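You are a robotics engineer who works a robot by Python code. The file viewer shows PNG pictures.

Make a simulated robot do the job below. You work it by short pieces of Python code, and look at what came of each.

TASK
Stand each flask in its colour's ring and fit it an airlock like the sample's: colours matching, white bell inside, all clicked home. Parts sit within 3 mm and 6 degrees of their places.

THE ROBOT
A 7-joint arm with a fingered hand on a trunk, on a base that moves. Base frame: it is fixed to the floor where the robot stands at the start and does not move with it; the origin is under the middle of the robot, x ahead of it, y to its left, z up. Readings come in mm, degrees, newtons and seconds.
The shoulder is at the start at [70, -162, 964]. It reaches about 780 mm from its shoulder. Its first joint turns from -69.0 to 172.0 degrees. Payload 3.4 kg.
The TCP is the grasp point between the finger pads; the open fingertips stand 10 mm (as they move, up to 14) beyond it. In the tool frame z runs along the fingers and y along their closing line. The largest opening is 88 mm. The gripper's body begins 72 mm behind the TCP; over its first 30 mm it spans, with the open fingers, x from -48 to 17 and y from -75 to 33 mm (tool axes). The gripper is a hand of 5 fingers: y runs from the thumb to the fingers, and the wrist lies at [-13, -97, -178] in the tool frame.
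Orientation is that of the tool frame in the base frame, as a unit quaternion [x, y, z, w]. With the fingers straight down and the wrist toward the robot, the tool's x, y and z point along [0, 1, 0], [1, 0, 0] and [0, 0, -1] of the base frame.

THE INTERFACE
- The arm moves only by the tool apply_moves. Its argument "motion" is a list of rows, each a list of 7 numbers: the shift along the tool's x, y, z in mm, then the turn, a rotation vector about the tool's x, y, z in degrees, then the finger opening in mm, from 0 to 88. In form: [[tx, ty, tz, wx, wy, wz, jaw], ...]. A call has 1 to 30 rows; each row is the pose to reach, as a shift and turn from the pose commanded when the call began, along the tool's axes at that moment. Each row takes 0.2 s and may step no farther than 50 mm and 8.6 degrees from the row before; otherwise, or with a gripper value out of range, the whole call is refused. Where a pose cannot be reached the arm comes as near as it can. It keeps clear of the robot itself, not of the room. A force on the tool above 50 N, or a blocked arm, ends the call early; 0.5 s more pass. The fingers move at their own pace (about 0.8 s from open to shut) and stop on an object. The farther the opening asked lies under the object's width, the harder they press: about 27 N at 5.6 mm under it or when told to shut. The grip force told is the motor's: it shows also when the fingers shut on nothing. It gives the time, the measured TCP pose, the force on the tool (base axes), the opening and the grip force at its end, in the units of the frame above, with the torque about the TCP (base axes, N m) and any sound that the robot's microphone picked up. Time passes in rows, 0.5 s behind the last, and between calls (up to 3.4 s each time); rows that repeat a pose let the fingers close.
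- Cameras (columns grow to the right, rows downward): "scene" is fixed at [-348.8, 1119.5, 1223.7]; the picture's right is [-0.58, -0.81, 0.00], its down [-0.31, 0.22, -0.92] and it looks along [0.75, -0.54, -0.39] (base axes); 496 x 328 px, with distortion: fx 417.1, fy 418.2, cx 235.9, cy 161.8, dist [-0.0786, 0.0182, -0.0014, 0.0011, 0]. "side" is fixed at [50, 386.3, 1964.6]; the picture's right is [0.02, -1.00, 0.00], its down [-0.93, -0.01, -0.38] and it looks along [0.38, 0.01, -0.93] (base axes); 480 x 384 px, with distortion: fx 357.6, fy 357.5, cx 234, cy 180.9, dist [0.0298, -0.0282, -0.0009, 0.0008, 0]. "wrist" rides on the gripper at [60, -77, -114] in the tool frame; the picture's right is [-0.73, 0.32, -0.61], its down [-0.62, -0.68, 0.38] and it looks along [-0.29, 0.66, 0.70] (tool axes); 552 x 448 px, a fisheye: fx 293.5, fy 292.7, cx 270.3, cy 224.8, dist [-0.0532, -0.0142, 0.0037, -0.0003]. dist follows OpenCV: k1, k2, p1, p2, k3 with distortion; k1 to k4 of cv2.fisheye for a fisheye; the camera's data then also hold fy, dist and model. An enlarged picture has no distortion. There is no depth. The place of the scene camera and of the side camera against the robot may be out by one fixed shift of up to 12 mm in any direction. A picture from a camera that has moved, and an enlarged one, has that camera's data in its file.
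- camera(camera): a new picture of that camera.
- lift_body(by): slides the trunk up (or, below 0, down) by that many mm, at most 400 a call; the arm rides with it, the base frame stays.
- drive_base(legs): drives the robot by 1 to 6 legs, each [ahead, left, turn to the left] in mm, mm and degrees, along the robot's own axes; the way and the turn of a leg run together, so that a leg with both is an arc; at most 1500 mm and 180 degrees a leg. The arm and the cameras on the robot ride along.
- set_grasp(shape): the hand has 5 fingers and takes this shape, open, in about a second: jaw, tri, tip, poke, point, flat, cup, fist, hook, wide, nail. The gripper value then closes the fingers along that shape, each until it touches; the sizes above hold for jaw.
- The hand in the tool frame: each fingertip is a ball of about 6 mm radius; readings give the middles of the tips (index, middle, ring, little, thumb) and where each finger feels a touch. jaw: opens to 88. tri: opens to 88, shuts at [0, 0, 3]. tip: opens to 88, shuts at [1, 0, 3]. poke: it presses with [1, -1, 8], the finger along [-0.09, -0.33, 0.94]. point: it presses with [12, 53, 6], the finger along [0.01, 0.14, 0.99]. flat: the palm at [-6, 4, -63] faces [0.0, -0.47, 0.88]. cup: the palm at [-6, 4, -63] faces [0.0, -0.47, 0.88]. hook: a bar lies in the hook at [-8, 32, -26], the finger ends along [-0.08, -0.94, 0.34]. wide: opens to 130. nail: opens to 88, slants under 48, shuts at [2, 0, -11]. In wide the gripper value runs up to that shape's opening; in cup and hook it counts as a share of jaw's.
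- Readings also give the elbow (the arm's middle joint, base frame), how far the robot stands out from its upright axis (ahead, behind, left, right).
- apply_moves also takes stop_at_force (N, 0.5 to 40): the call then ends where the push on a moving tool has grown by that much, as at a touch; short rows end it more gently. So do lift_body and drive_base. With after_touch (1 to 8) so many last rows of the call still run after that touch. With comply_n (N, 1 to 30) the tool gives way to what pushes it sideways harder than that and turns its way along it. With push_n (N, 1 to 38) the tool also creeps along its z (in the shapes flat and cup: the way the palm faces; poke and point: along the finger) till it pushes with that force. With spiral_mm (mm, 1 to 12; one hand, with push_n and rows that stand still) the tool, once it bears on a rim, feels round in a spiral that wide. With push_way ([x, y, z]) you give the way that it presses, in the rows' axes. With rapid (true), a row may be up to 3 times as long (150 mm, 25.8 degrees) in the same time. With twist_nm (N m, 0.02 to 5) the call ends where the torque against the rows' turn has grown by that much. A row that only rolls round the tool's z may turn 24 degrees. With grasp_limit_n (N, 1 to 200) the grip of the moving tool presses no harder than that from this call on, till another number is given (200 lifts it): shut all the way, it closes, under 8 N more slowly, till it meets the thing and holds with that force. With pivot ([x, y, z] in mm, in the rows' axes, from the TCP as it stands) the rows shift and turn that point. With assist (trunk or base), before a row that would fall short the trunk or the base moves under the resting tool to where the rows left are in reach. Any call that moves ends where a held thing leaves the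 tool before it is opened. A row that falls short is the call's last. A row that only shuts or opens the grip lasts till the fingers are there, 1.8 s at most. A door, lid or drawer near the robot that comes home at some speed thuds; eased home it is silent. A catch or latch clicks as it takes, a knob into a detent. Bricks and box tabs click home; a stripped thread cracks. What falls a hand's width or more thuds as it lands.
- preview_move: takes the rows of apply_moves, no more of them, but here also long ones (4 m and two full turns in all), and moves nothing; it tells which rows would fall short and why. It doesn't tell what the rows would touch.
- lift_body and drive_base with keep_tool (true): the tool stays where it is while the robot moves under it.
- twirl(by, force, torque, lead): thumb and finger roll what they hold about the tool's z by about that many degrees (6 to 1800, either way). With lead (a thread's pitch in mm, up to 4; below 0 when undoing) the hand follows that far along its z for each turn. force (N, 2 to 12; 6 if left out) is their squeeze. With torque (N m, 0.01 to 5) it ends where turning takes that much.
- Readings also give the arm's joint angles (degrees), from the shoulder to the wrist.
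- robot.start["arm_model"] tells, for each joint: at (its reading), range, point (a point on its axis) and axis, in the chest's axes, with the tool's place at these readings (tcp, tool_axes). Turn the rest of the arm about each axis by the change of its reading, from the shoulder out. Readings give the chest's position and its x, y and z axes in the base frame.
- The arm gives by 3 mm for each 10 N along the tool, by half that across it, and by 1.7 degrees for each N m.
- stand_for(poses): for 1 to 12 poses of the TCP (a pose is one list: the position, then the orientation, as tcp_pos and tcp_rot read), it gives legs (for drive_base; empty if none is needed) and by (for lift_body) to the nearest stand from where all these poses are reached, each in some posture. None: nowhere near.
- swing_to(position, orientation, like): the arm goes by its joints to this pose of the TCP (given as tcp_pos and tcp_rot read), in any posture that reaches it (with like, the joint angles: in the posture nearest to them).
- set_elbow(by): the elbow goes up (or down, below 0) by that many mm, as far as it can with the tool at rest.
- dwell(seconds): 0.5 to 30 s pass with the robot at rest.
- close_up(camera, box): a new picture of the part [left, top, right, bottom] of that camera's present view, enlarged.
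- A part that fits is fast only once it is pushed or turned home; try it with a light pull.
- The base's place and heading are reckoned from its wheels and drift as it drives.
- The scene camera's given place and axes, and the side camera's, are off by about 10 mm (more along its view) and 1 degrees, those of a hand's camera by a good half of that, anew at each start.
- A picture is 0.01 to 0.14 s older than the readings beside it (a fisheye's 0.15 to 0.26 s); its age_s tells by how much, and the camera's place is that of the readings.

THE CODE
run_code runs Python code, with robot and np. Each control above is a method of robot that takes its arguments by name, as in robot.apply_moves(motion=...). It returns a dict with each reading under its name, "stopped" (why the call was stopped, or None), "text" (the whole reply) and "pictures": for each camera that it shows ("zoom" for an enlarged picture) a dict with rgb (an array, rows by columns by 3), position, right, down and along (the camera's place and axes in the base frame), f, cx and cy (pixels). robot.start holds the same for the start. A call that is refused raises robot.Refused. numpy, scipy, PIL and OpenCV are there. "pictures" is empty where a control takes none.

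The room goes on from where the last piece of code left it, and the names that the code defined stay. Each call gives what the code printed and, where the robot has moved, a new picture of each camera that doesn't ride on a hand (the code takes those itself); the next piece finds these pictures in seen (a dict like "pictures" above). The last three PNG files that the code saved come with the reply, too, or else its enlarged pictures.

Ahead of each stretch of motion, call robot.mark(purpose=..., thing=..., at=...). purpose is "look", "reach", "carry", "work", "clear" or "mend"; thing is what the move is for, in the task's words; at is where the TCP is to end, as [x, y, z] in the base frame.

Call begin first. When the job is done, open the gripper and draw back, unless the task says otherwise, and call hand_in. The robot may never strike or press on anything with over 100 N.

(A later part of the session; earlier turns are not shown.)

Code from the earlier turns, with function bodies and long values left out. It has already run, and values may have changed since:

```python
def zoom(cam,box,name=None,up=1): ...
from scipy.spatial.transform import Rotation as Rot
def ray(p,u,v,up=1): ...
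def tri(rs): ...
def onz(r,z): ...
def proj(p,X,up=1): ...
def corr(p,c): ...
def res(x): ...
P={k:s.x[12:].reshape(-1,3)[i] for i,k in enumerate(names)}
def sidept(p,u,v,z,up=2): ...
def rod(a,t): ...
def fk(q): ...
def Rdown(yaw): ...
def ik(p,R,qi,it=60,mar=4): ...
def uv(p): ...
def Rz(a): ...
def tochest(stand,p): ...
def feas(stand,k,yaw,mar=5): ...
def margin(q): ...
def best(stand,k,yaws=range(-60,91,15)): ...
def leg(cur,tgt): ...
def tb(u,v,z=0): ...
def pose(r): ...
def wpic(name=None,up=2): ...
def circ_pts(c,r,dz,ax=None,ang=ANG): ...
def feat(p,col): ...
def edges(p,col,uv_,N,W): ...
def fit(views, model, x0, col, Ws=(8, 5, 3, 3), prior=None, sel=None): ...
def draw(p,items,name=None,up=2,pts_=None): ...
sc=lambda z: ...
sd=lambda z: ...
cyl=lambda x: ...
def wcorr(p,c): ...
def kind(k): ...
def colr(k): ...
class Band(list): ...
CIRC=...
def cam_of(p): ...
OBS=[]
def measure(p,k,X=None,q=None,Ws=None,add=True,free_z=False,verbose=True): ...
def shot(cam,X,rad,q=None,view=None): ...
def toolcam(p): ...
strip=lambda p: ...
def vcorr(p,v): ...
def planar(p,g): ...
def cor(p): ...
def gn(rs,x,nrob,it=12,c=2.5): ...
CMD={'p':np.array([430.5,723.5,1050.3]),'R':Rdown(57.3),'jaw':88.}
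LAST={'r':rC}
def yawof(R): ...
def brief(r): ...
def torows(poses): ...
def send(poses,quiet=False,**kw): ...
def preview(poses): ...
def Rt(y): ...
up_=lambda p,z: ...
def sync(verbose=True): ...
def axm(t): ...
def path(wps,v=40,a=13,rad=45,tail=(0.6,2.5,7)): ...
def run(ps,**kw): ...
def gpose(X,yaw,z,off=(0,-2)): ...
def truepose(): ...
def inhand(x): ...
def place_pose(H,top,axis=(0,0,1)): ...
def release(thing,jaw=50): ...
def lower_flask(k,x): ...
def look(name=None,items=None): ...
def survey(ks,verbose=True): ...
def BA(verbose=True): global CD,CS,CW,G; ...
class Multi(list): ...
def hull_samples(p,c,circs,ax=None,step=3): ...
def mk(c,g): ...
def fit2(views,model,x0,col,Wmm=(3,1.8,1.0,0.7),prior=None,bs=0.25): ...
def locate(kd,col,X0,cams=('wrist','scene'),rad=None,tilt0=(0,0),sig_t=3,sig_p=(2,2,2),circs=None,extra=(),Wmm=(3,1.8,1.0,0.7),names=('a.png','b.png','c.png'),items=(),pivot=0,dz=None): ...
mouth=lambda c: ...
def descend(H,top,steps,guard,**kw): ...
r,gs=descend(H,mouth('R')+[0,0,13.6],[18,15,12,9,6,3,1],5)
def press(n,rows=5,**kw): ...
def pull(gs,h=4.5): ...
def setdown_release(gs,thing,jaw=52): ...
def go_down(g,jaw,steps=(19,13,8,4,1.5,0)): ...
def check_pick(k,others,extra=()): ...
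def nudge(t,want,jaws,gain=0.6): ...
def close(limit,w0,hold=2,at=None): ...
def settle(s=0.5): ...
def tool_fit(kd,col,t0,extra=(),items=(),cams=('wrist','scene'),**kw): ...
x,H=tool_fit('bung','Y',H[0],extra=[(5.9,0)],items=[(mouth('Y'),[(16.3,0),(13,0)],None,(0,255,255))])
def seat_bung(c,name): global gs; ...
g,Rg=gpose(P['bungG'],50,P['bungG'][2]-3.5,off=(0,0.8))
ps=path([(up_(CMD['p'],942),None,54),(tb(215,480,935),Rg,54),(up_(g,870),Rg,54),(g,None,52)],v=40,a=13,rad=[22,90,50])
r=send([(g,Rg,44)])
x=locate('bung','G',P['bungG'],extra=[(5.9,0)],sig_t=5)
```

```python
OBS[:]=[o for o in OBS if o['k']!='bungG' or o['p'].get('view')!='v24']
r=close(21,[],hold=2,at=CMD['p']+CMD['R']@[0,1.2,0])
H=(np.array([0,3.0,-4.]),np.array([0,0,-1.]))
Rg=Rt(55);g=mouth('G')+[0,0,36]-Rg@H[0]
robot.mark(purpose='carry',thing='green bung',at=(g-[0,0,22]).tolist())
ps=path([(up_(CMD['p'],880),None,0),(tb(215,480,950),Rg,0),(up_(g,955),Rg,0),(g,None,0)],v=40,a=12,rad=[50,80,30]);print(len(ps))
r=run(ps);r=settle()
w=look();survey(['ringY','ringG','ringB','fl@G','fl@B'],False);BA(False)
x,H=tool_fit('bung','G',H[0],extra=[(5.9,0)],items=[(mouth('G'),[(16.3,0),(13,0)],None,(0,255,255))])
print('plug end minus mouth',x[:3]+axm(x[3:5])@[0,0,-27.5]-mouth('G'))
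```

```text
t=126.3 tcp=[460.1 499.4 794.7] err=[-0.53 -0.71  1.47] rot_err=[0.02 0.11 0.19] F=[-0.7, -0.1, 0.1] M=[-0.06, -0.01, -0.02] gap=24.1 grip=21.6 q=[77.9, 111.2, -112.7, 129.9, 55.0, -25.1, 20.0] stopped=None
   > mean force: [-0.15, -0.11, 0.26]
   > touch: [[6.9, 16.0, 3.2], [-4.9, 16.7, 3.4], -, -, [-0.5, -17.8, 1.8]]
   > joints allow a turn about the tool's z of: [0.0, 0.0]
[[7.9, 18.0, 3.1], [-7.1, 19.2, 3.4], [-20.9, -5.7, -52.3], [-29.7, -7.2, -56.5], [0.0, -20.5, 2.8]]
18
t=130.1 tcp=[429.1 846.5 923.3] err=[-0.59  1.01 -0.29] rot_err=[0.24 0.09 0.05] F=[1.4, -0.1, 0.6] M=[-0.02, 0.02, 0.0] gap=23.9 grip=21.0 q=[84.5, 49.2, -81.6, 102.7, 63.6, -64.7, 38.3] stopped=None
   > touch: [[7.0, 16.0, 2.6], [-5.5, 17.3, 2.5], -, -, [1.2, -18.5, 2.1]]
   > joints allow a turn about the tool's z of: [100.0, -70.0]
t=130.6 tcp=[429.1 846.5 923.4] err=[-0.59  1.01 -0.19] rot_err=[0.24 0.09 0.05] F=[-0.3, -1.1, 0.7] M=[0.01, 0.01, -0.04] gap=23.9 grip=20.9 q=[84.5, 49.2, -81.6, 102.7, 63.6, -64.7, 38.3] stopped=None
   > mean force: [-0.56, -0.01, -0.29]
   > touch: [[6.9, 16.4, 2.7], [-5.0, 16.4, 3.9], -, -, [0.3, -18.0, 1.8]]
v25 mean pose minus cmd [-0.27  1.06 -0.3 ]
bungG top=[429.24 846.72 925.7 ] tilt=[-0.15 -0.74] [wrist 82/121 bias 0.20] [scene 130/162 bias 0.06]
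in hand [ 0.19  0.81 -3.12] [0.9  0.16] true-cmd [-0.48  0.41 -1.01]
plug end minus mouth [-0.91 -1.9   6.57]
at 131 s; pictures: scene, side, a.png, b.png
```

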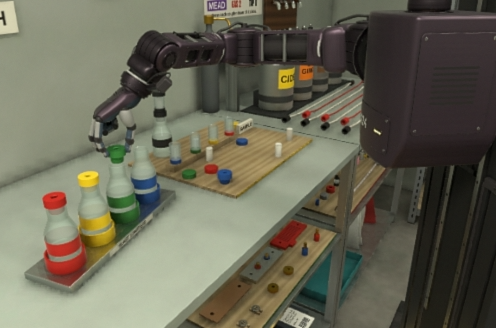

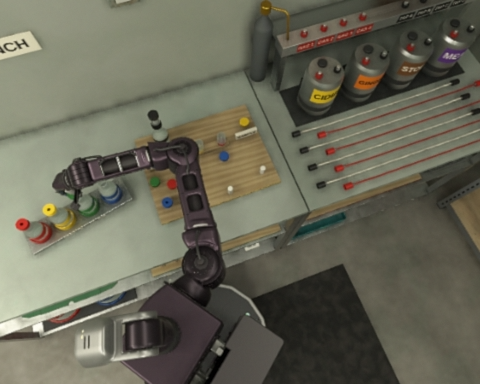

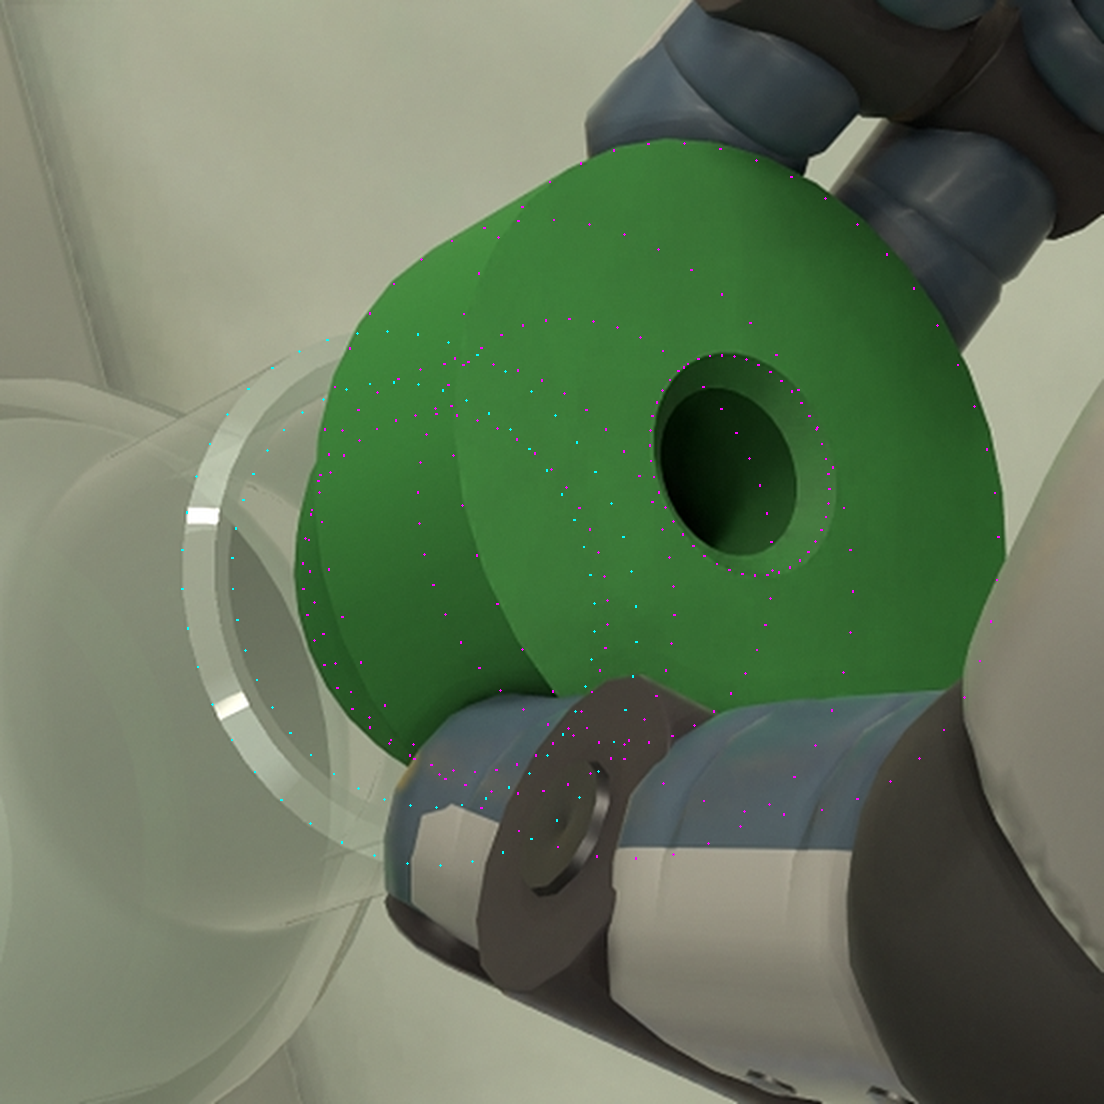

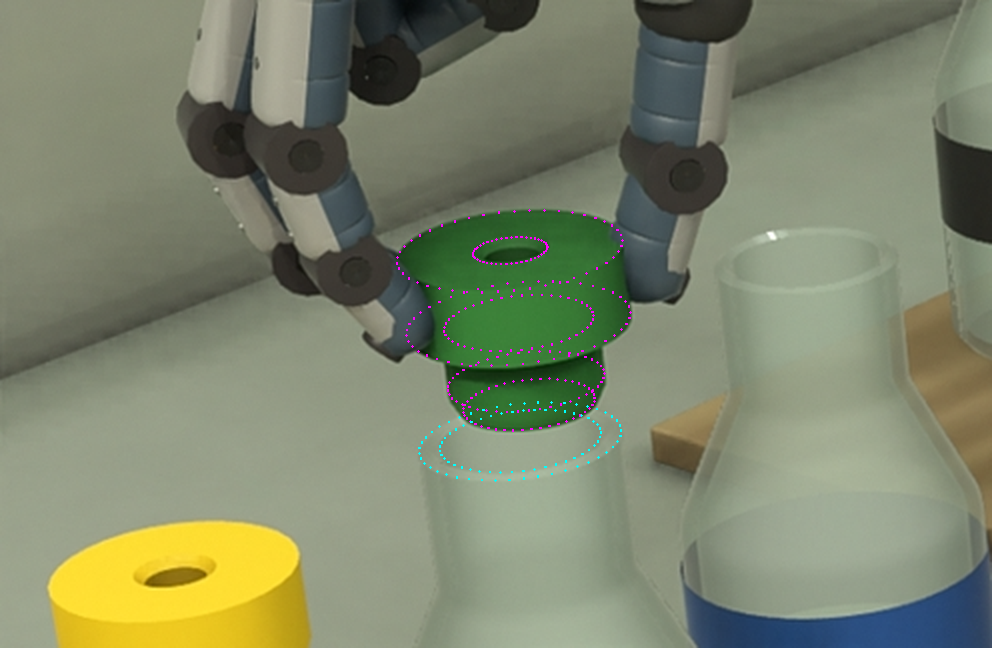

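```python
ok=seat_bung('G','green');print(ok)
assert ok and LAST['r']['mean force'][2]<-0.8
r=setdown_release(gs+[0,0,0.7],'green bung')
g,Rg=gpose(P['bungB'],60,P['bungB'][2]-3.8,off=(0,0.5))
robot.mark(purpose='reach',thing='blue bung',at=g.tolist())
ps=path([(up_(CMD['p'],940),None,54),(up_(g,925),Rg,52),(g+[0,0,15],None,50),(g,None,46)],v=40,a=13,rad=[22,70,5]);print(len(ps))
r=run(ps)
t=check_pick('bungB',['capR','capG','ringB'])
```

```text
t=132.7 tcp=[429.7 849.8 904.3] err=[-0.73  2.07  1.59] rot_err=[ 0.07  0.03 -0.18] F=[1.3, 0.1, 2.0] M=[-0.02, -0.04, 0.03] gap=23.4 grip=21.3 q=[81.8, 48.9, -81.8, 101.5, 62.1, -62.2, 38.5] stopped=None
   > touch: [[7.1, 16.0, 2.8], [-6.2, 17.3, 3.7], -, -, [-1.0, -17.0, 2.4]]
   > joints allow a turn about the tool's z of: [110.0, -70.0]
tcp above seated 2.589192068266243 cmd above 1.0 side [-0.73  2.07]
t=134.1 tcp=[430.3 849.4 900.7] err=[-0.13  1.67 -2.01] rot_err=[ 0.38 -0.24 -0.18] F=[0.4, -1.7, 14.6] M=[-0.05, -0.01, 0.03] gap=24.6 grip=20.8 q=[81.1, 48.8, -81.7, 100.6, 61.6, -61.3, 38.0] stopped=None
   > mean force: [0.3, -0.93, 10.18]
   > touch: [[6.5, 15.3, 3.1], [-5.8, 15.7, 2.7], -, -, [-1.0, -18.0, 2.0]]
   > joints allow a turn about the tool's z of: [100.0, -70.0]
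   > heard: snap
sync: dp [-0.59  0.35 -9.33] dR [-0.02 -0.03 -0.03] rms 0.92
pressed [-0.13  1.67 -1.01]
t=135.4 tcp=[429.8 847.3 906.6] err=[-0.63 -0.43  0.39] rot_err=[ 0.09  0.06 -0.15] F=[0.3, 0.1, -1.3] M=[-0.02, 0.01, 0.0] gap=24.8 grip=21.2 q=[81.8, 49.1, -81.4, 101.7, 62.3, -62.6, 38.3] stopped=None
   > mean force: [-0.14, 0.09, -1.02]
   > touch: [[6.7, 15.8, 2.9], [-6.2, 16.6, 2.4], -, -, [0.0, -17.6, 1.6]]
   > joints allow a turn about the tool's z of: [100.0, -70.0]
tcp above seated 4.889192068266311
True
t=137.0 tcp=[431.3 847.7 901.9] err=[ 0.87 -0.03 -0.21] rot_err=[ 0.09  0.06 -0.15] F=[-0.1, 0.3, 0.3] M=[0.03, 0.04, 0.01] gap=52.0 grip=0.1 q=[81.3, 49.3, -81.4, 101.7, 61.9, -62.2, 38.2] stopped=None
   > joints allow a turn about the tool's z of: [110.0, -70.0]
17
t=140.7 tcp=[443.  581.2 793.6] err=[-1.01  0.5   0.42] rot_err=[-0.06  0.69  0.35] F=[0.6, -0.5, -0.3] M=[0.0, 0.0, 0.0] gap=46.5 grip=0.1 q=[64.4, 95.5, -96.6, 128.3, 52.0, -28.7, 26.5] stopped=None
   > joints allow a turn about the tool's z of: [0.0, 0.0]
v26 mean pose minus cmd [-1.22  0.6  -0.4 ]
bungB in tool [ 0.19 -0.22 -3.8 ] true-cmd [ 0.13  0.46 -0.01]
at 141 s; pictures: scene, side, b.png, a.png
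```

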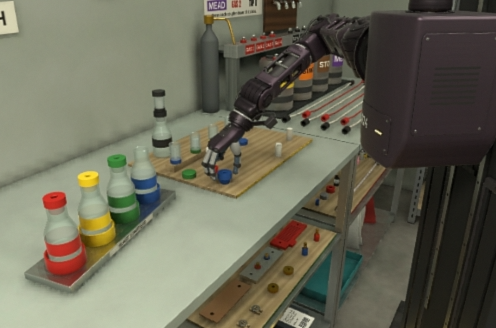

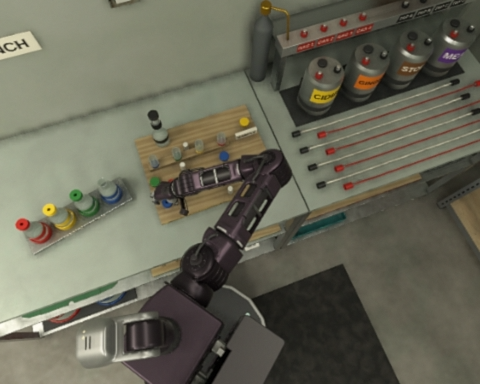

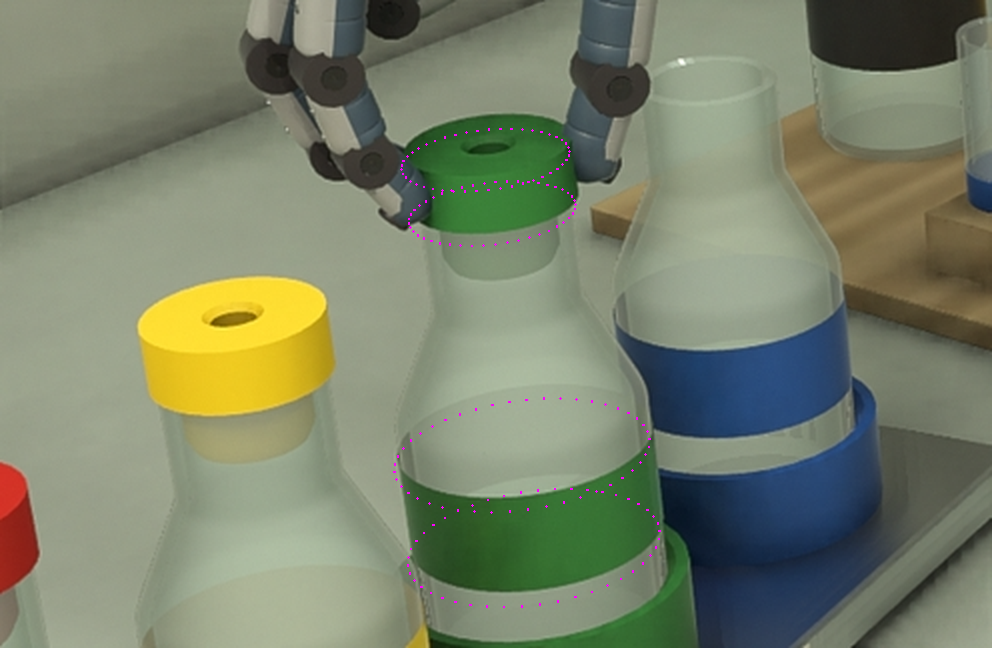

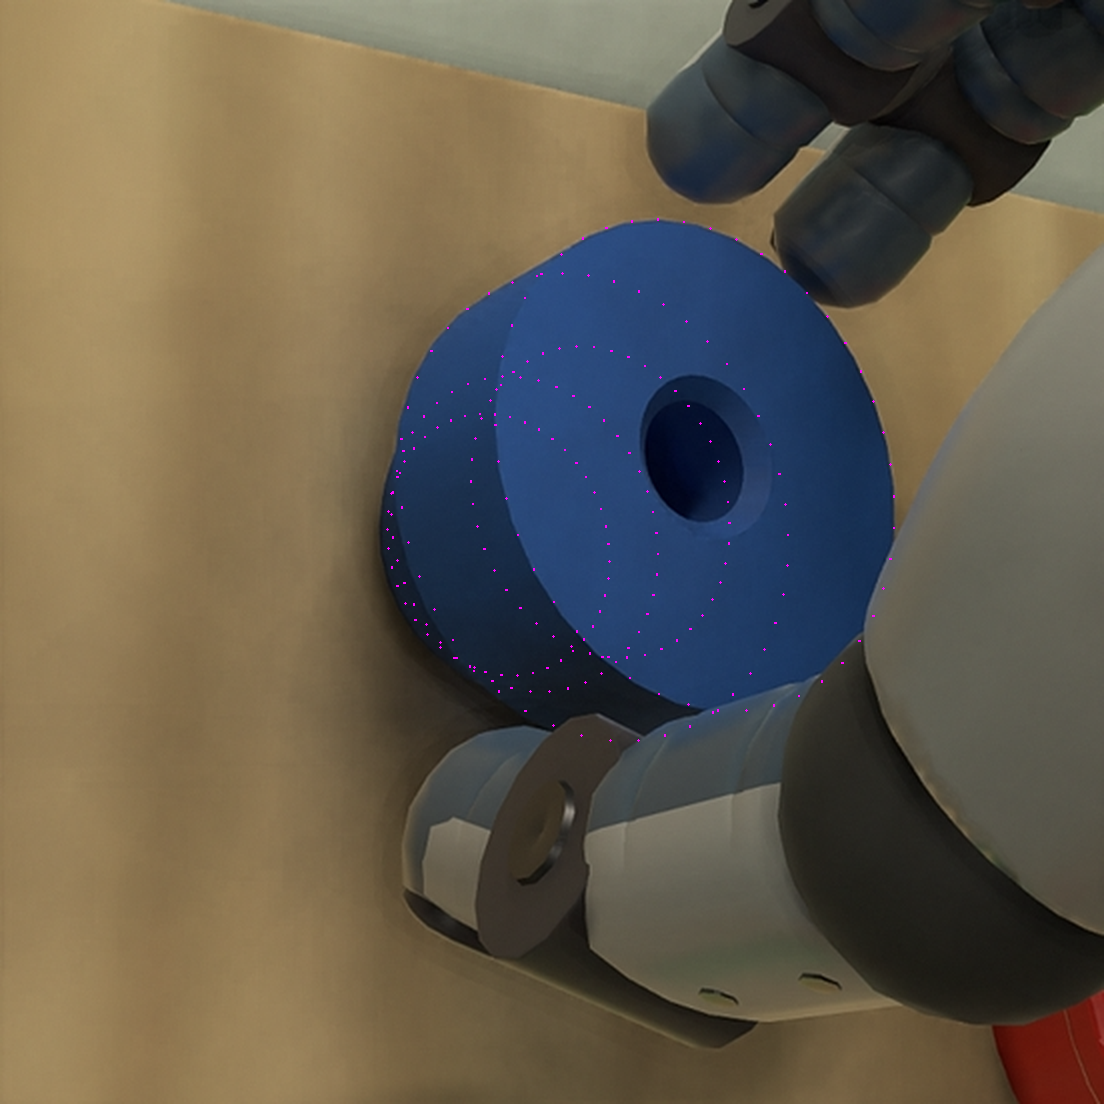

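```python
r=close(21,[],hold=2)
H=(np.array([0,1.0,-3.5]),np.array([0,0,-1.]))
Rg=Rt(55);g=mouth('B')+[0,0,36]-Rg@H[0]
robot.mark(purpose='carry',thing='blue bung',at=(g-[0,0,22]).tolist())
ps=path([(up_(CMD['p'],940),None,0),(up_(g,952),Rg,0),(g,None,0)],v=38,a=12,rad=[75,28]);print(len(ps))
r=run(ps);r=settle()
w=look();survey(['ringG','ringB','fl@B','capG'],False);BA(False)
x,H=tool_fit('bung','B',H[0],extra=[(5.9,0)],items=[(mouth('B'),[(16.3,0),(13,0)],None,(0,255,255))])
print('plug end minus mouth',x[:3]+axm(x[3:5])@[0,0,-27.5]-mouth('B'))
```

```text
t=142.6 tcp=[443.  581.4 793.4] err=[-1.01  0.7   0.22] rot_err=[-0.06  0.69  0.24] F=[0.1, -0.7, 0.4] M=[-0.02, -0.02, 0.01] gap=26.1 grip=14.9 q=[64.4, 95.4, -96.6, 128.3, 52.0, -28.7, 26.5] stopped=None
   > mean force: [-0.11, -0.06, -0.04]
   > touch: [[8.3, 15.9, 3.7], [-6.3, 16.1, 2.6], -, -, [2.5, -17.8, 1.7]]
   > joints allow a turn about the tool's z of: [0.0, 0.0]
[[8.6, 19.1, 4.2], [-7.9, 19.8, 3.4], [-19.8, -5.9, -52.3], [-29.6, -7.1, -57.7], [-0.1, -22.8, 2.2]]
15
t=146.3 tcp=[480.4 773.9 924.1] err=[ 2.47 -0.14 -0.18] rot_err=[0.27 0.31 0.41] F=[0.7, 0.6, -0.8] M=[-0.02, -0.01, -0.03] gap=26.0 grip=14.7 q=[80.6, 63.6, -76.8, 107.7, 69.6, -62.1, 27.5] stopped=None
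   > touch: [[6.4, 15.8, 4.5], [-6.9, 16.7, 3.1], -, -, [1.1, -18.3, 3.3]]
   > joints allow a turn about the tool's z of: [110.0, -70.0]
t=146.8 tcp=[480.4 773.8 924.4] err=[ 2.47 -0.24  0.12] rot_err=[0.27 0.31 0.41] F=[0.7, 0.3, -0.4] M=[-0.01, 0.0, 0.0] gap=25.9 grip=14.6 q=[80.6, 63.6, -76.8, 107.7, 69.7, -62.1, 27.5] stopped=None
   > mean force: [-0.03, -0.23, -0.27]
   > touch: [[6.1, 15.6, 3.6], [-7.9, 15.7, 2.7], -, -, [0.7, -17.9, 3.2]]
v27 mean pose minus cmd [ 1.62 -0.45  0.33]
capG out of view
bungB top=[479.5  774.27 927.51] tilt=[-0.93 -1.43] [wrist 72/119 bias 0.23] [scene 132/161 bias 0.06]
in hand [-0.29  0.68 -3.36] [1.95 0.64] true-cmd [ 1.11 -0.35 -0.13]
plug end minus mouth [ 1.84 -1.21  8.28]
at 147 s; pictures: scene, side, a.png, b.png
```

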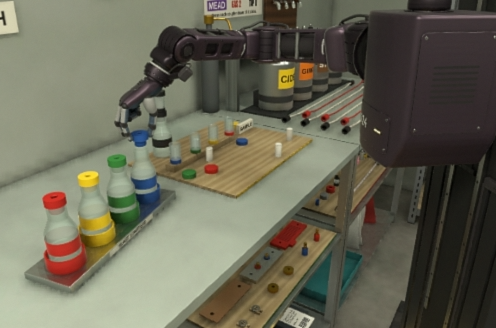

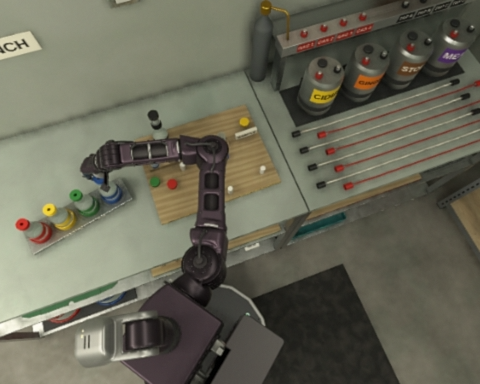

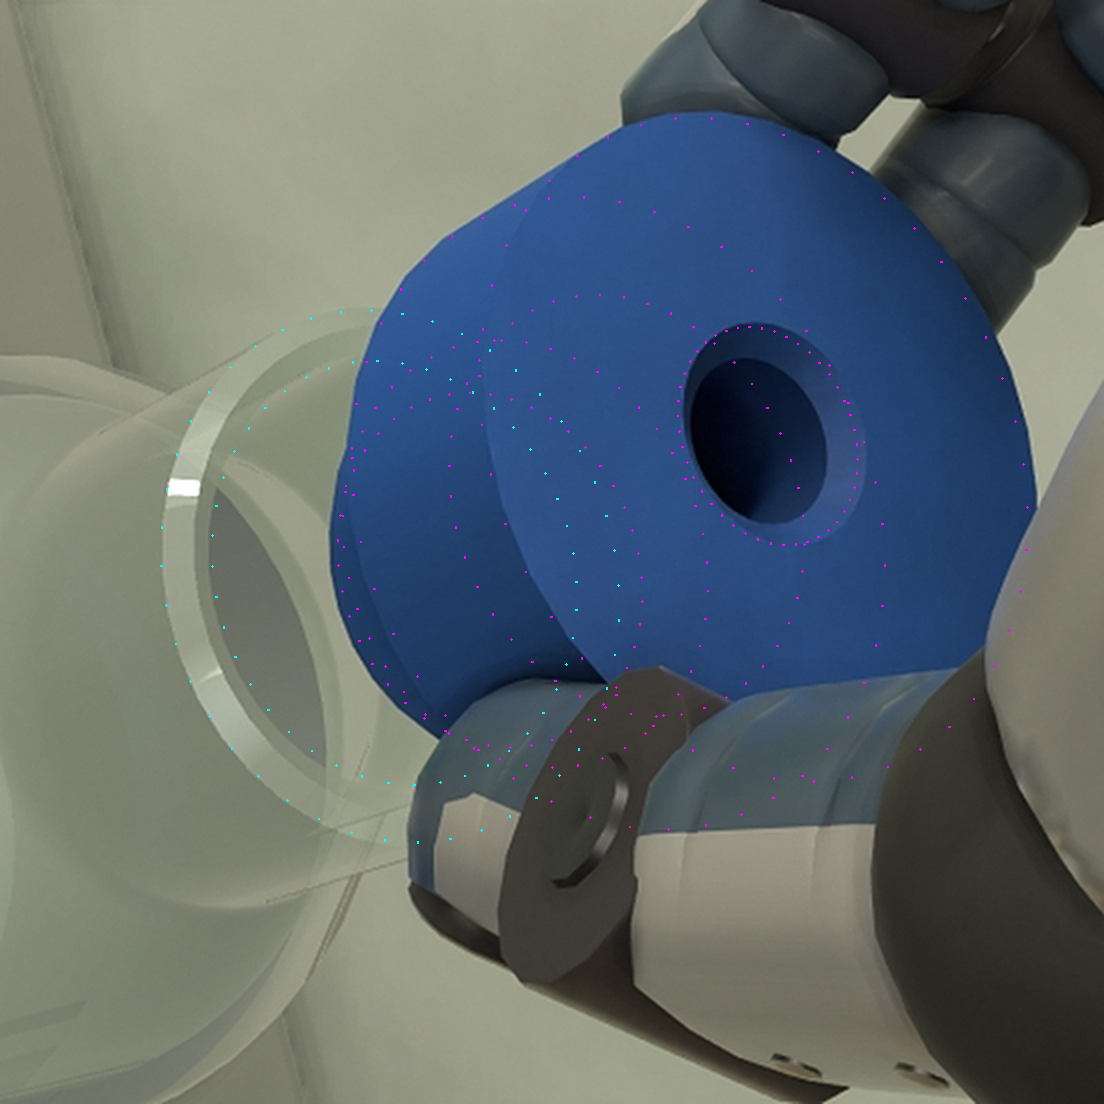

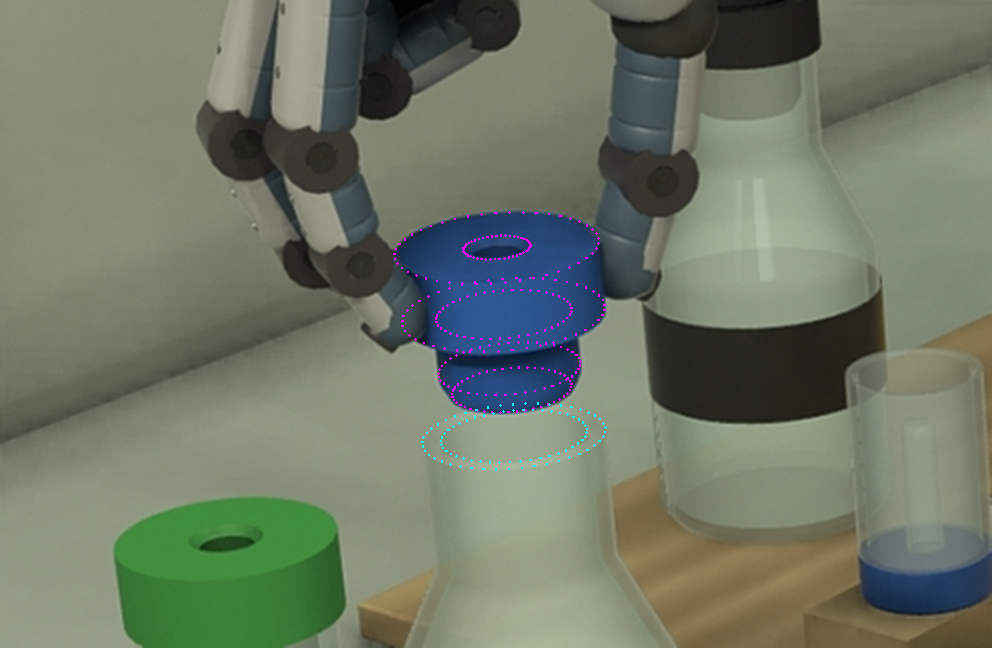

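```python
a=H[1].copy();a[:2]*=0.6;a/=np.linalg.norm(a);H=(H[0],a)
ok=seat_bung('B','blue');print(ok)
```

```text
t=149.6 tcp=[478.2 774.4 903.6] err=[ 0.36 -0.09  1.02] rot_err=[0.08 0.25 0.16] F=[0.4, 0.9, 2.4] M=[0.01, 0.05, 0.01] gap=26.0 grip=16.2 q=[77.4, 63.8, -77.1, 107.3, 68.1, -58.5, 28.1] stopped=None
   > touch: [[6.1, 15.5, 3.8], [-6.9, 16.1, 3.3], -, -, [0.2, -18.3, 2.7]]
   > joints allow a turn about the tool's z of: [110.0, -70.0]
tcp above seated 2.0153801720180127 cmd above 1.0 side [ 0.36 -0.09]
t=150.7 tcp=[478.  775.  900.6] err=[ 0.16  0.51 -1.98] rot_err=[0.41 0.1  0.05] F=[-0.3, -0.2, 14.0] M=[-0.02, 0.01, -0.02] gap=25.7 grip=20.9 q=[76.7, 63.5, -77.1, 106.2, 67.8, -57.6, 27.6] stopped=None
   > mean force: [0.41, -0.14, 10.13]
   > touch: [[6.7, 15.2, 3.1], [-6.7, 15.7, 2.2], -, -, [0.1, -19.2, 2.2]]
   > joints allow a turn about the tool's z of: [110.0, -70.0]
   > heard: snap
sync: dp [ 0.56  0.29 -8.91] dR [0.01 0.02 0.01] rms 0.82
pressed [ 0.16  0.51 -0.98]
t=152.0 tcp=[478.2 774.  906.5] err=[ 0.36 -0.49  0.42] rot_err=[0.2  0.34 0.16] F=[-0.3, -0.1, -1.5] M=[0.01, -0.02, -0.02] gap=25.6 grip=14.9 q=[77.5, 64.0, -76.6, 107.5, 68.4, -59.1, 28.0] stopped=None
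   > mean force: [0.19, 0.27, -1.45]
   > touch: [[7.1, 16.5, 3.2], [-4.6, 15.0, 2.7], -, -, [1.2, -19.6, 2.5]]
   > joints allow a turn about the tool's z of: [110.0, -70.0]
tcp above seated 4.91538017201799
True
at 152 s; pictures: scene, side, b.png
```

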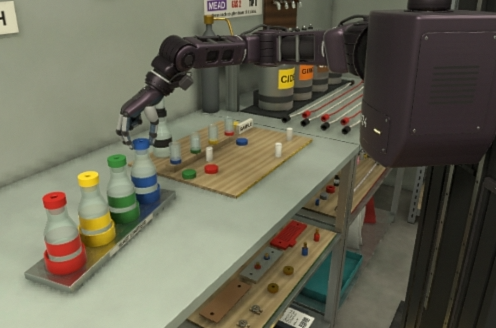

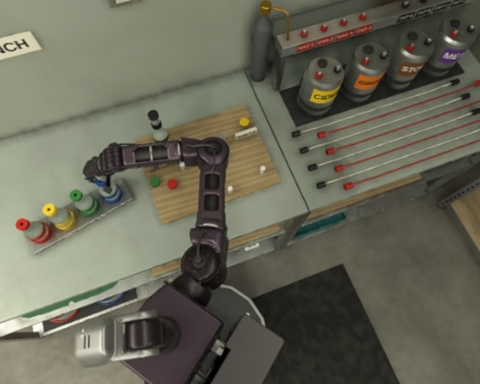

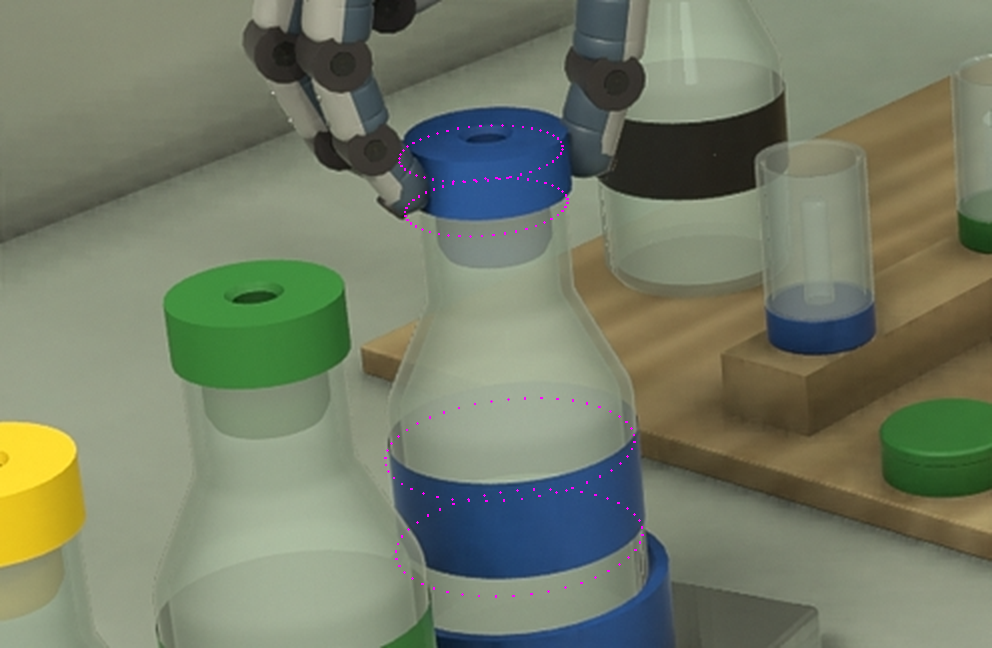

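```python
r=setdown_release(gs+[0,0,0.7],'blue bung')
print(P['bodyR'])
g,Rg=gpose(P['bodyR'],12,P['bodyR'][2]-13,off=(0,0.6))
robot.mark(purpose='reach',thing='red airlock body',at=g.tolist())
ps=path([(up_(CMD['p'],938),None,52),(tb(290,300,925),Rt(28),50),(up_(g,895),Rg,50),(g+[0,0,30],None,50)],v=40,a=13,rad=[22,100,35]);print(len(ps))
r=run(ps)
r=go_down(g,44,steps=(24,17,11,6,3,1,0));r=settle()
for c in 'RYGB':
    k='bung@'+c;P[k]=mouth(c)+[0,0,13.3]
    for cam in('scene','side'):
        z=shot(cam,P[k]+[0,0,-8],35);measure(z,k,Ws=(10,6,4,3))
t=check_pick('bodyR',['bodyY','bell2','capB','capY'],extra=[(14.3,0),(12.5,0)])
for c in 'RYGB': print(c,P['bung@'+c],P['bung@'+c]-P['ring'+c])
```

```text
t=153.9 tcp=[478.  774.7 902.8] err=[0.16 0.21 0.82] rot_err=[0.2  0.34 0.16] F=[-0.2, -0.2, 0.4] M=[0.05, -0.01, -0.01] gap=52.8 grip=0.1 q=[77.0, 63.8, -76.8, 107.3, 68.0, -58.6, 28.0] stopped=None
   > joints allow a turn about the tool's z of: [110.0, -70.0]
[681.22 396.32 840.02]
19
t=158.6 tcp=[680.2 395.1 858.4] err=[-0.52 -0.9   1.38] rot_err=[0.16 0.3  0.33] F=[0.9, -0.1, -0.2] M=[0.01, -0.01, 0.0] gap=51.4 grip=0.1 q=[69.3, 108.3, -89.7, 90.1, 90.9, -32.5, 8.2] stopped=None
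   > joints allow a turn about the tool's z of: [0.0, -60.0]
t=160.3 tcp=[680.9 396.5 828.6] err=[0.18 0.5  1.58] rot_err=[0.48 0.39 0.33] F=[0.0, -0.3, -0.4] M=[-0.01, 0.01, 0.02] gap=44.5 grip=0.0 q=[67.3, 106.0, -94.1, 88.0, 91.9, -26.0, 8.1] stopped=None
   > joints allow a turn about the tool's z of: [0.0, 0.0]
t=160.8 tcp=[680.9 396.6 828.6] err=[0.18 0.6  1.58] rot_err=[0.48 0.39 0.33] F=[0.3, 0.2, 0.4] M=[-0.01, -0.02, 0.0] gap=44.5 grip=0.1 q=[67.3, 106.0, -94.1, 88.0, 91.9, -26.0, 8.2] stopped=None
   > mean force: [-0.26, 0.07, 0.07]
scene bung@R d=[-4.33  0.08  2.29] med=0.31 inl=126/154 mm/px=0.28 
side  bung@R d=[ 2.64  5.67 -9.39] med=0.09 inl=82/97 mm/px=0.50 
scene bung@Y d=[-7.79  1.95  3.8 ] med=0.29 inl=143/154 mm/px=0.30 
side  bung@Y d=[0.04 0.2  1.02] med=0.19 inl=85/92 mm/px=0.51 
scene bung@G d=[ 0.47 -1.48  0.35] med=0.19 inl=84/152 mm/px=0.33 
side  bung@G d=[ 2.61  1.62 -5.27] med=0.07 inl=82/82 mm/px=0.52 
scene bung@B d=[ 0.21 -0.82 -0.18] med=0.16 inl=83/149 mm/px=0.36 
side  bung@B d=[ 0.29  1.56 -3.24] med=0.08 inl=81/81 mm/px=0.53 
v28 mean pose minus cmd [-0.84  0.6   0.59]
bodyR in tool [ -0.71   0.72 -13.05] true-cmd [-0.54  0.67 -0.08]
R [337.14 992.05 905.56] [ -0.85  -0.71 104.35]
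Y [383.39 920.26 905.56] [ -1.19  -0.26 104.34]
G [430.75 847.19 905.58] [ -0.31  -0.91 104.33]
B [476.92 775.   905.59] [ -0.77  -0.84 104.4 ]
at 161 s; pictures: scene, side, a.png
```

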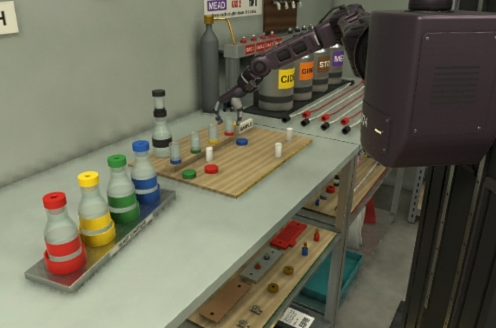

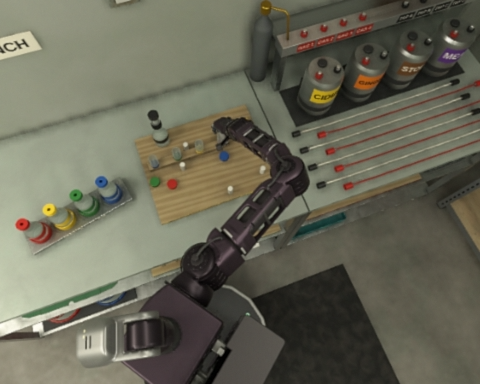

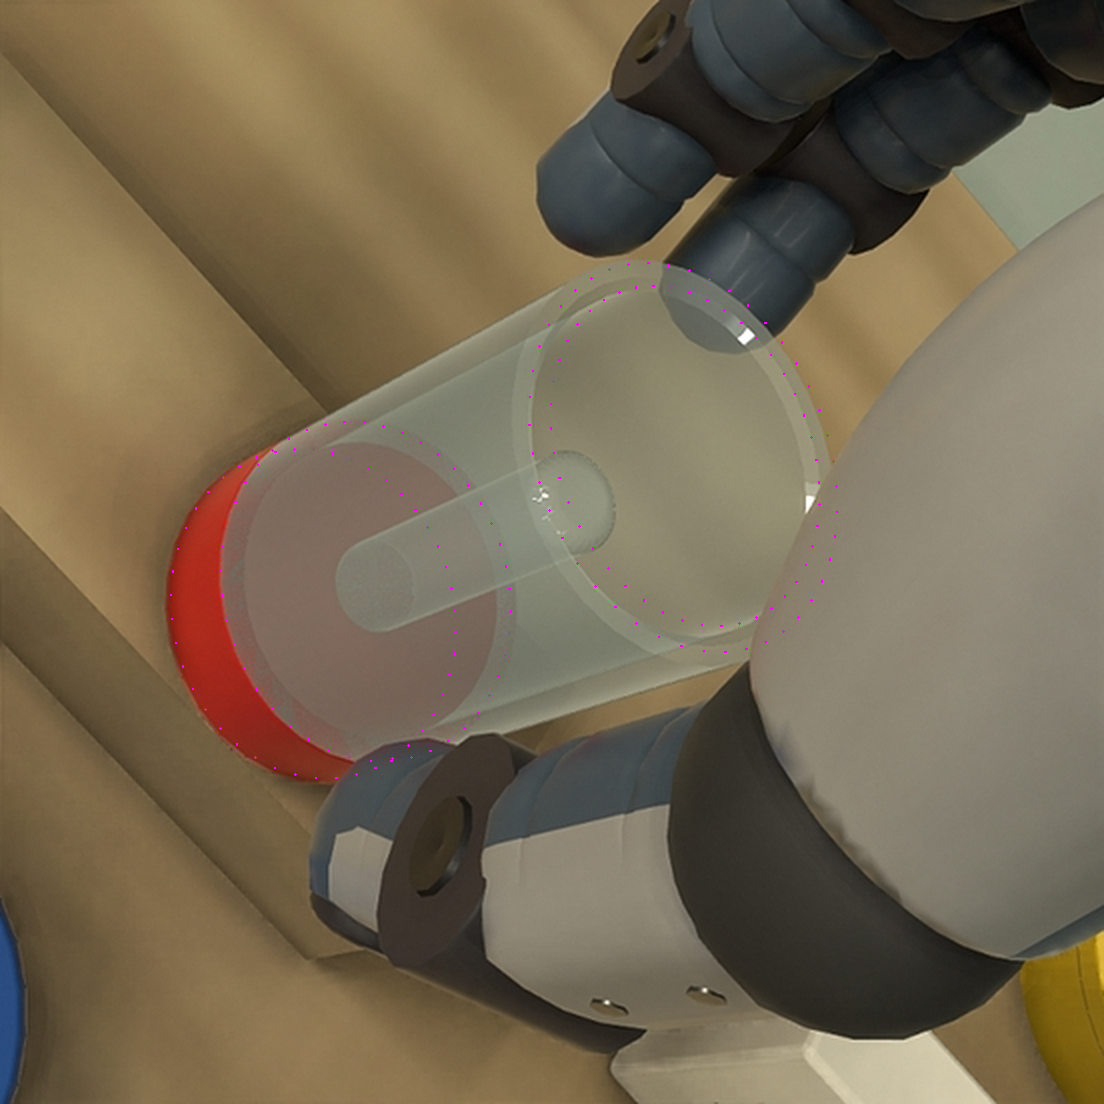

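```python
r=close(20,[],hold=2,at=CMD['p']+CMD['R']@[-0.5,0,0])
H=(np.array([0,0.8,-13]),np.array([0,0,-1.]))
Rg=Rt(55);g=P['bung@R']+[0,0,52.5+29]-Rg@H[0]
robot.mark(purpose='carry',thing='red airlock body',at=(g-[0,0,29]).tolist())
ps=path([(up_(CMD['p'],925),None,0),(tb(275,300,985),Rt(28),0),(up_(g,1000),Rg,0),(g,None,0)],v=42,a=8,rad=[40,100,26]);print(len(ps))
r=run(ps);r=settle()
w=look();survey(['ringR','ringY','bung@R','bung@Y'],True);BA(False)
x,H=tool_fit('body','R',H[0],extra=[(14.7,-0.7)],items=[(P['bung@R'],[(17.9,0),(5.9,0)],None,(0,255,255))],sig_p=(1.5,1.5,1.5),pivot=-16,dz=-45)
```

```text
t=162.5 tcp=[680.7 395.7 826.5] err=[-0.29  0.13 -0.52] rot_err=[0.48 0.39 0.33] F=[-0.2, 0.3, -0.2] M=[0.0, 0.0, 0.0] gap=21.6 grip=13.8 q=[67.3, 106.1, -94.3, 87.9, 92.2, -25.8, 7.8] stopped=None
   > mean force: [-0.13, 0.21, -0.04]
   > touch: [[6.2, 13.0, 2.8], [-5.7, 13.8, 4.2], -, -, [0.2, -14.7, 1.8]]
   > joints allow a turn about the tool's z of: [0.0, 0.0]
[[7.7, 16.5, 3.3], [-6.9, 15.6, 3.3], [-20.9, -5.1, -48.7], [-29.8, -6.7, -53.9], [-0.7, -18.4, 1.8]]
27
t=168.4 tcp=[336.4 992.9 975.5] err=[-0.54  1.63  1.44] rot_err=[-0.21  0.14 -0.18] F=[0.1, 0.8, -0.2] M=[-0.04, 0.01, -0.01] gap=20.1 grip=13.7 q=[86.2, 15.8, -72.3, 72.6, 58.1, -74.8, 36.1] stopped=None
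   > touch: [[5.9, 12.9, 3.7], [-5.1, 12.9, 4.7], -, -, [0.3, -14.6, 2.6]]
   > joints allow a turn about the tool's z of: [70.0, -50.0]
t=168.9 tcp=[336.1 993.2 975.2] err=[-0.84  1.93  1.14] rot_err=[-0.21  0.14 -0.06] F=[-0.5, -0.6, 0.4] M=[0.01, -0.04, 0.02] gap=20.1 grip=14.0 q=[86.2, 15.7, -72.4, 72.5, 58.1, -74.8, 36.1] stopped=None
   > mean force: [-0.12, -0.08, -0.18]
   > touch: [[5.9, 12.7, 3.9], [-4.6, 12.5, 4.1], -, -, [0.2, -15.3, 3.6]]
v29 mean pose minus cmd [-0.64  1.09  0.09]
wrist ringR  d=[ 1.48  0.27 -0.38] med=0.25 inl=182/294 mm/px=0.22 
wrist ringY  d=[1.03 0.06 0.97] med=0.26 inl=172/275 mm/px=0.25 
wrist bung@R d=[ 0.91 -0.5   1.06] med=0.23 inl=173/243 mm/px=0.13 
wrist bung@Y d=[ 0.31 -0.13  2.26] med=0.27 inl=189/222 mm/px=0.16 
bodyR top=[335.79 992.59 987.31] tilt=[-0.16 -0.59] [wrist 77/85 bias 0.02] [scene 93/100 bias 0.13]
in hand [ -0.3    0.14 -13.67] [ 0.7  -0.22] true-cmd [-1.51  1.21 -0.43]
at 169 s; pictures: scene, side, a.png, b.png
```

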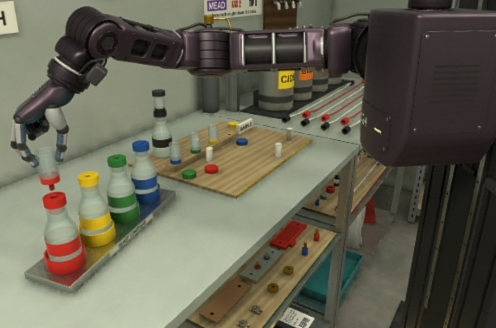

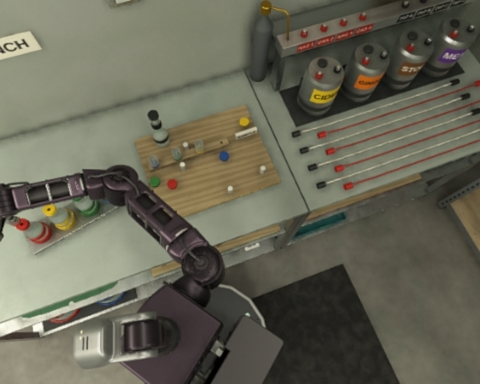

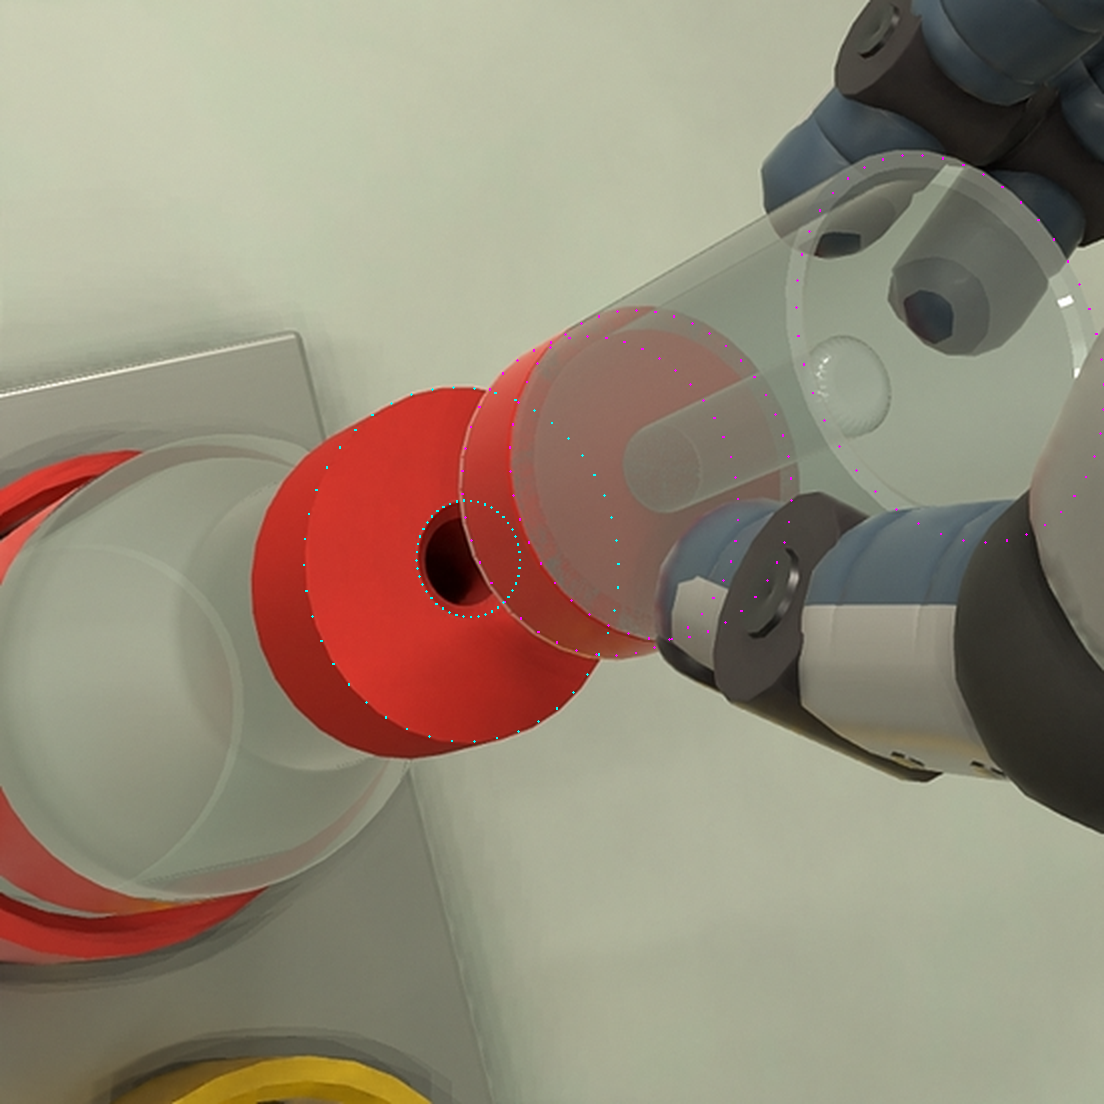

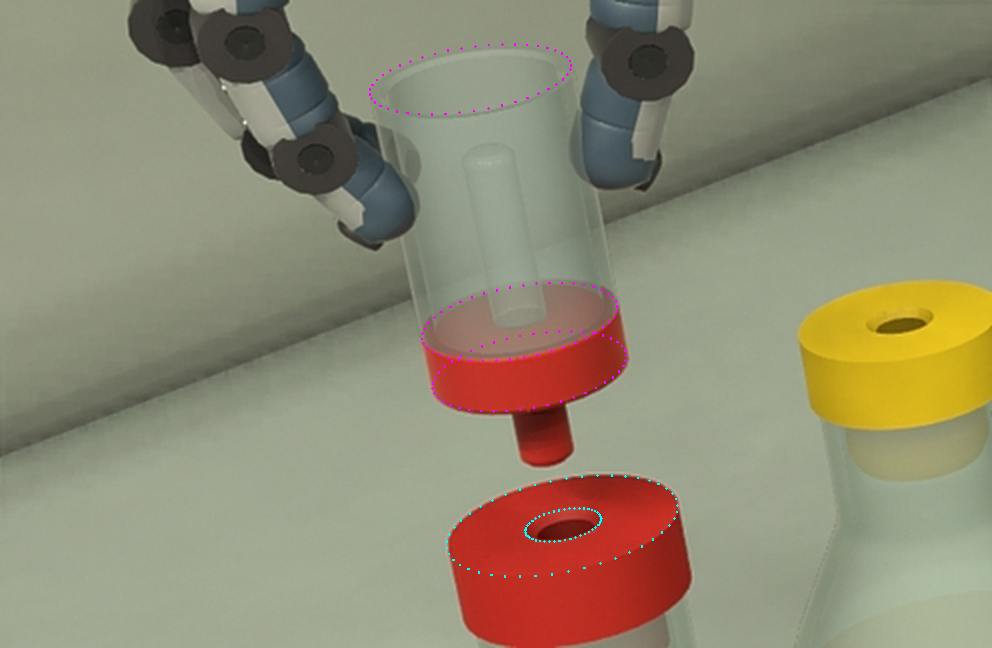

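```python
def descend(H,top,steps,guard,comp=0.4,**kw):
    e=truepose()[0]-CMD['p'];e[2]=0
    g,Rg=place_pose(H,top);gc=g-comp*e;h=CMD['p'][2]-g[2]
    ps=[((CMD['p']+gc+[0,0,h])/2-[0,0,0.5],Rot.from_rotvec(Rot.from_matrix(Rg@CMD['R'].T).as_rotvec()/2).as_matrix()@CMD['R'],0),(gc+[0,0,h-2.5],Rg,0)]
    ps+=[(gc+[0,0,s],Rg,0) for s in steps if s<h-3.5]
    r=send(ps,stop_at_force=guard,**kw)
    if r['stopped']: sync(False)
    print('tcp above seated',pose(r)[0][2]-g[2],'cmd above',CMD['p'][2]-g[2],'side',pose(r)[0][:2]-g[:2]);return r,g
r,gs=descend(H,P['bung@R']+[0,0,52.5],[23,19.5,16.5,14,11.5,8.5,5.5,3,1],5)
z=shot('scene',P['bung@R']+[0,0,15],55);draw(cor(z),[(P['bung@R']+[0,0,52.5],list(CIRC['body'])+[(14.7,-.7)],None),(P['bung@R'],[(17.9,0)],None,(0,255,255))],'b.png')
```

```text
t=171.7 tcp=[336.7 990.7 946.7] err=[-0.84 -0.69  1.29] rot_err=[-0.08  0.2   0.29] F=[0.3, 1.0, 2.2] M=[0.0, 0.01, 0.01] gap=20.8 grip=13.9 q=[82.9, 16.7, -72.5, 73.2, 56.6, -72.1, 36.1] stopped=None
   > touch: [[6.4, 13.5, 3.7], [-7.0, 13.2, 3.5], -, -, [-0.4, -14.8, 1.4]]
   > joints allow a turn about the tool's z of: [70.0, -50.0]
tcp above seated 2.2918999539795095 cmd above 1.0 side [-0.24 -1.17]
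at 172 s; pictures: scene, side, b.png
```

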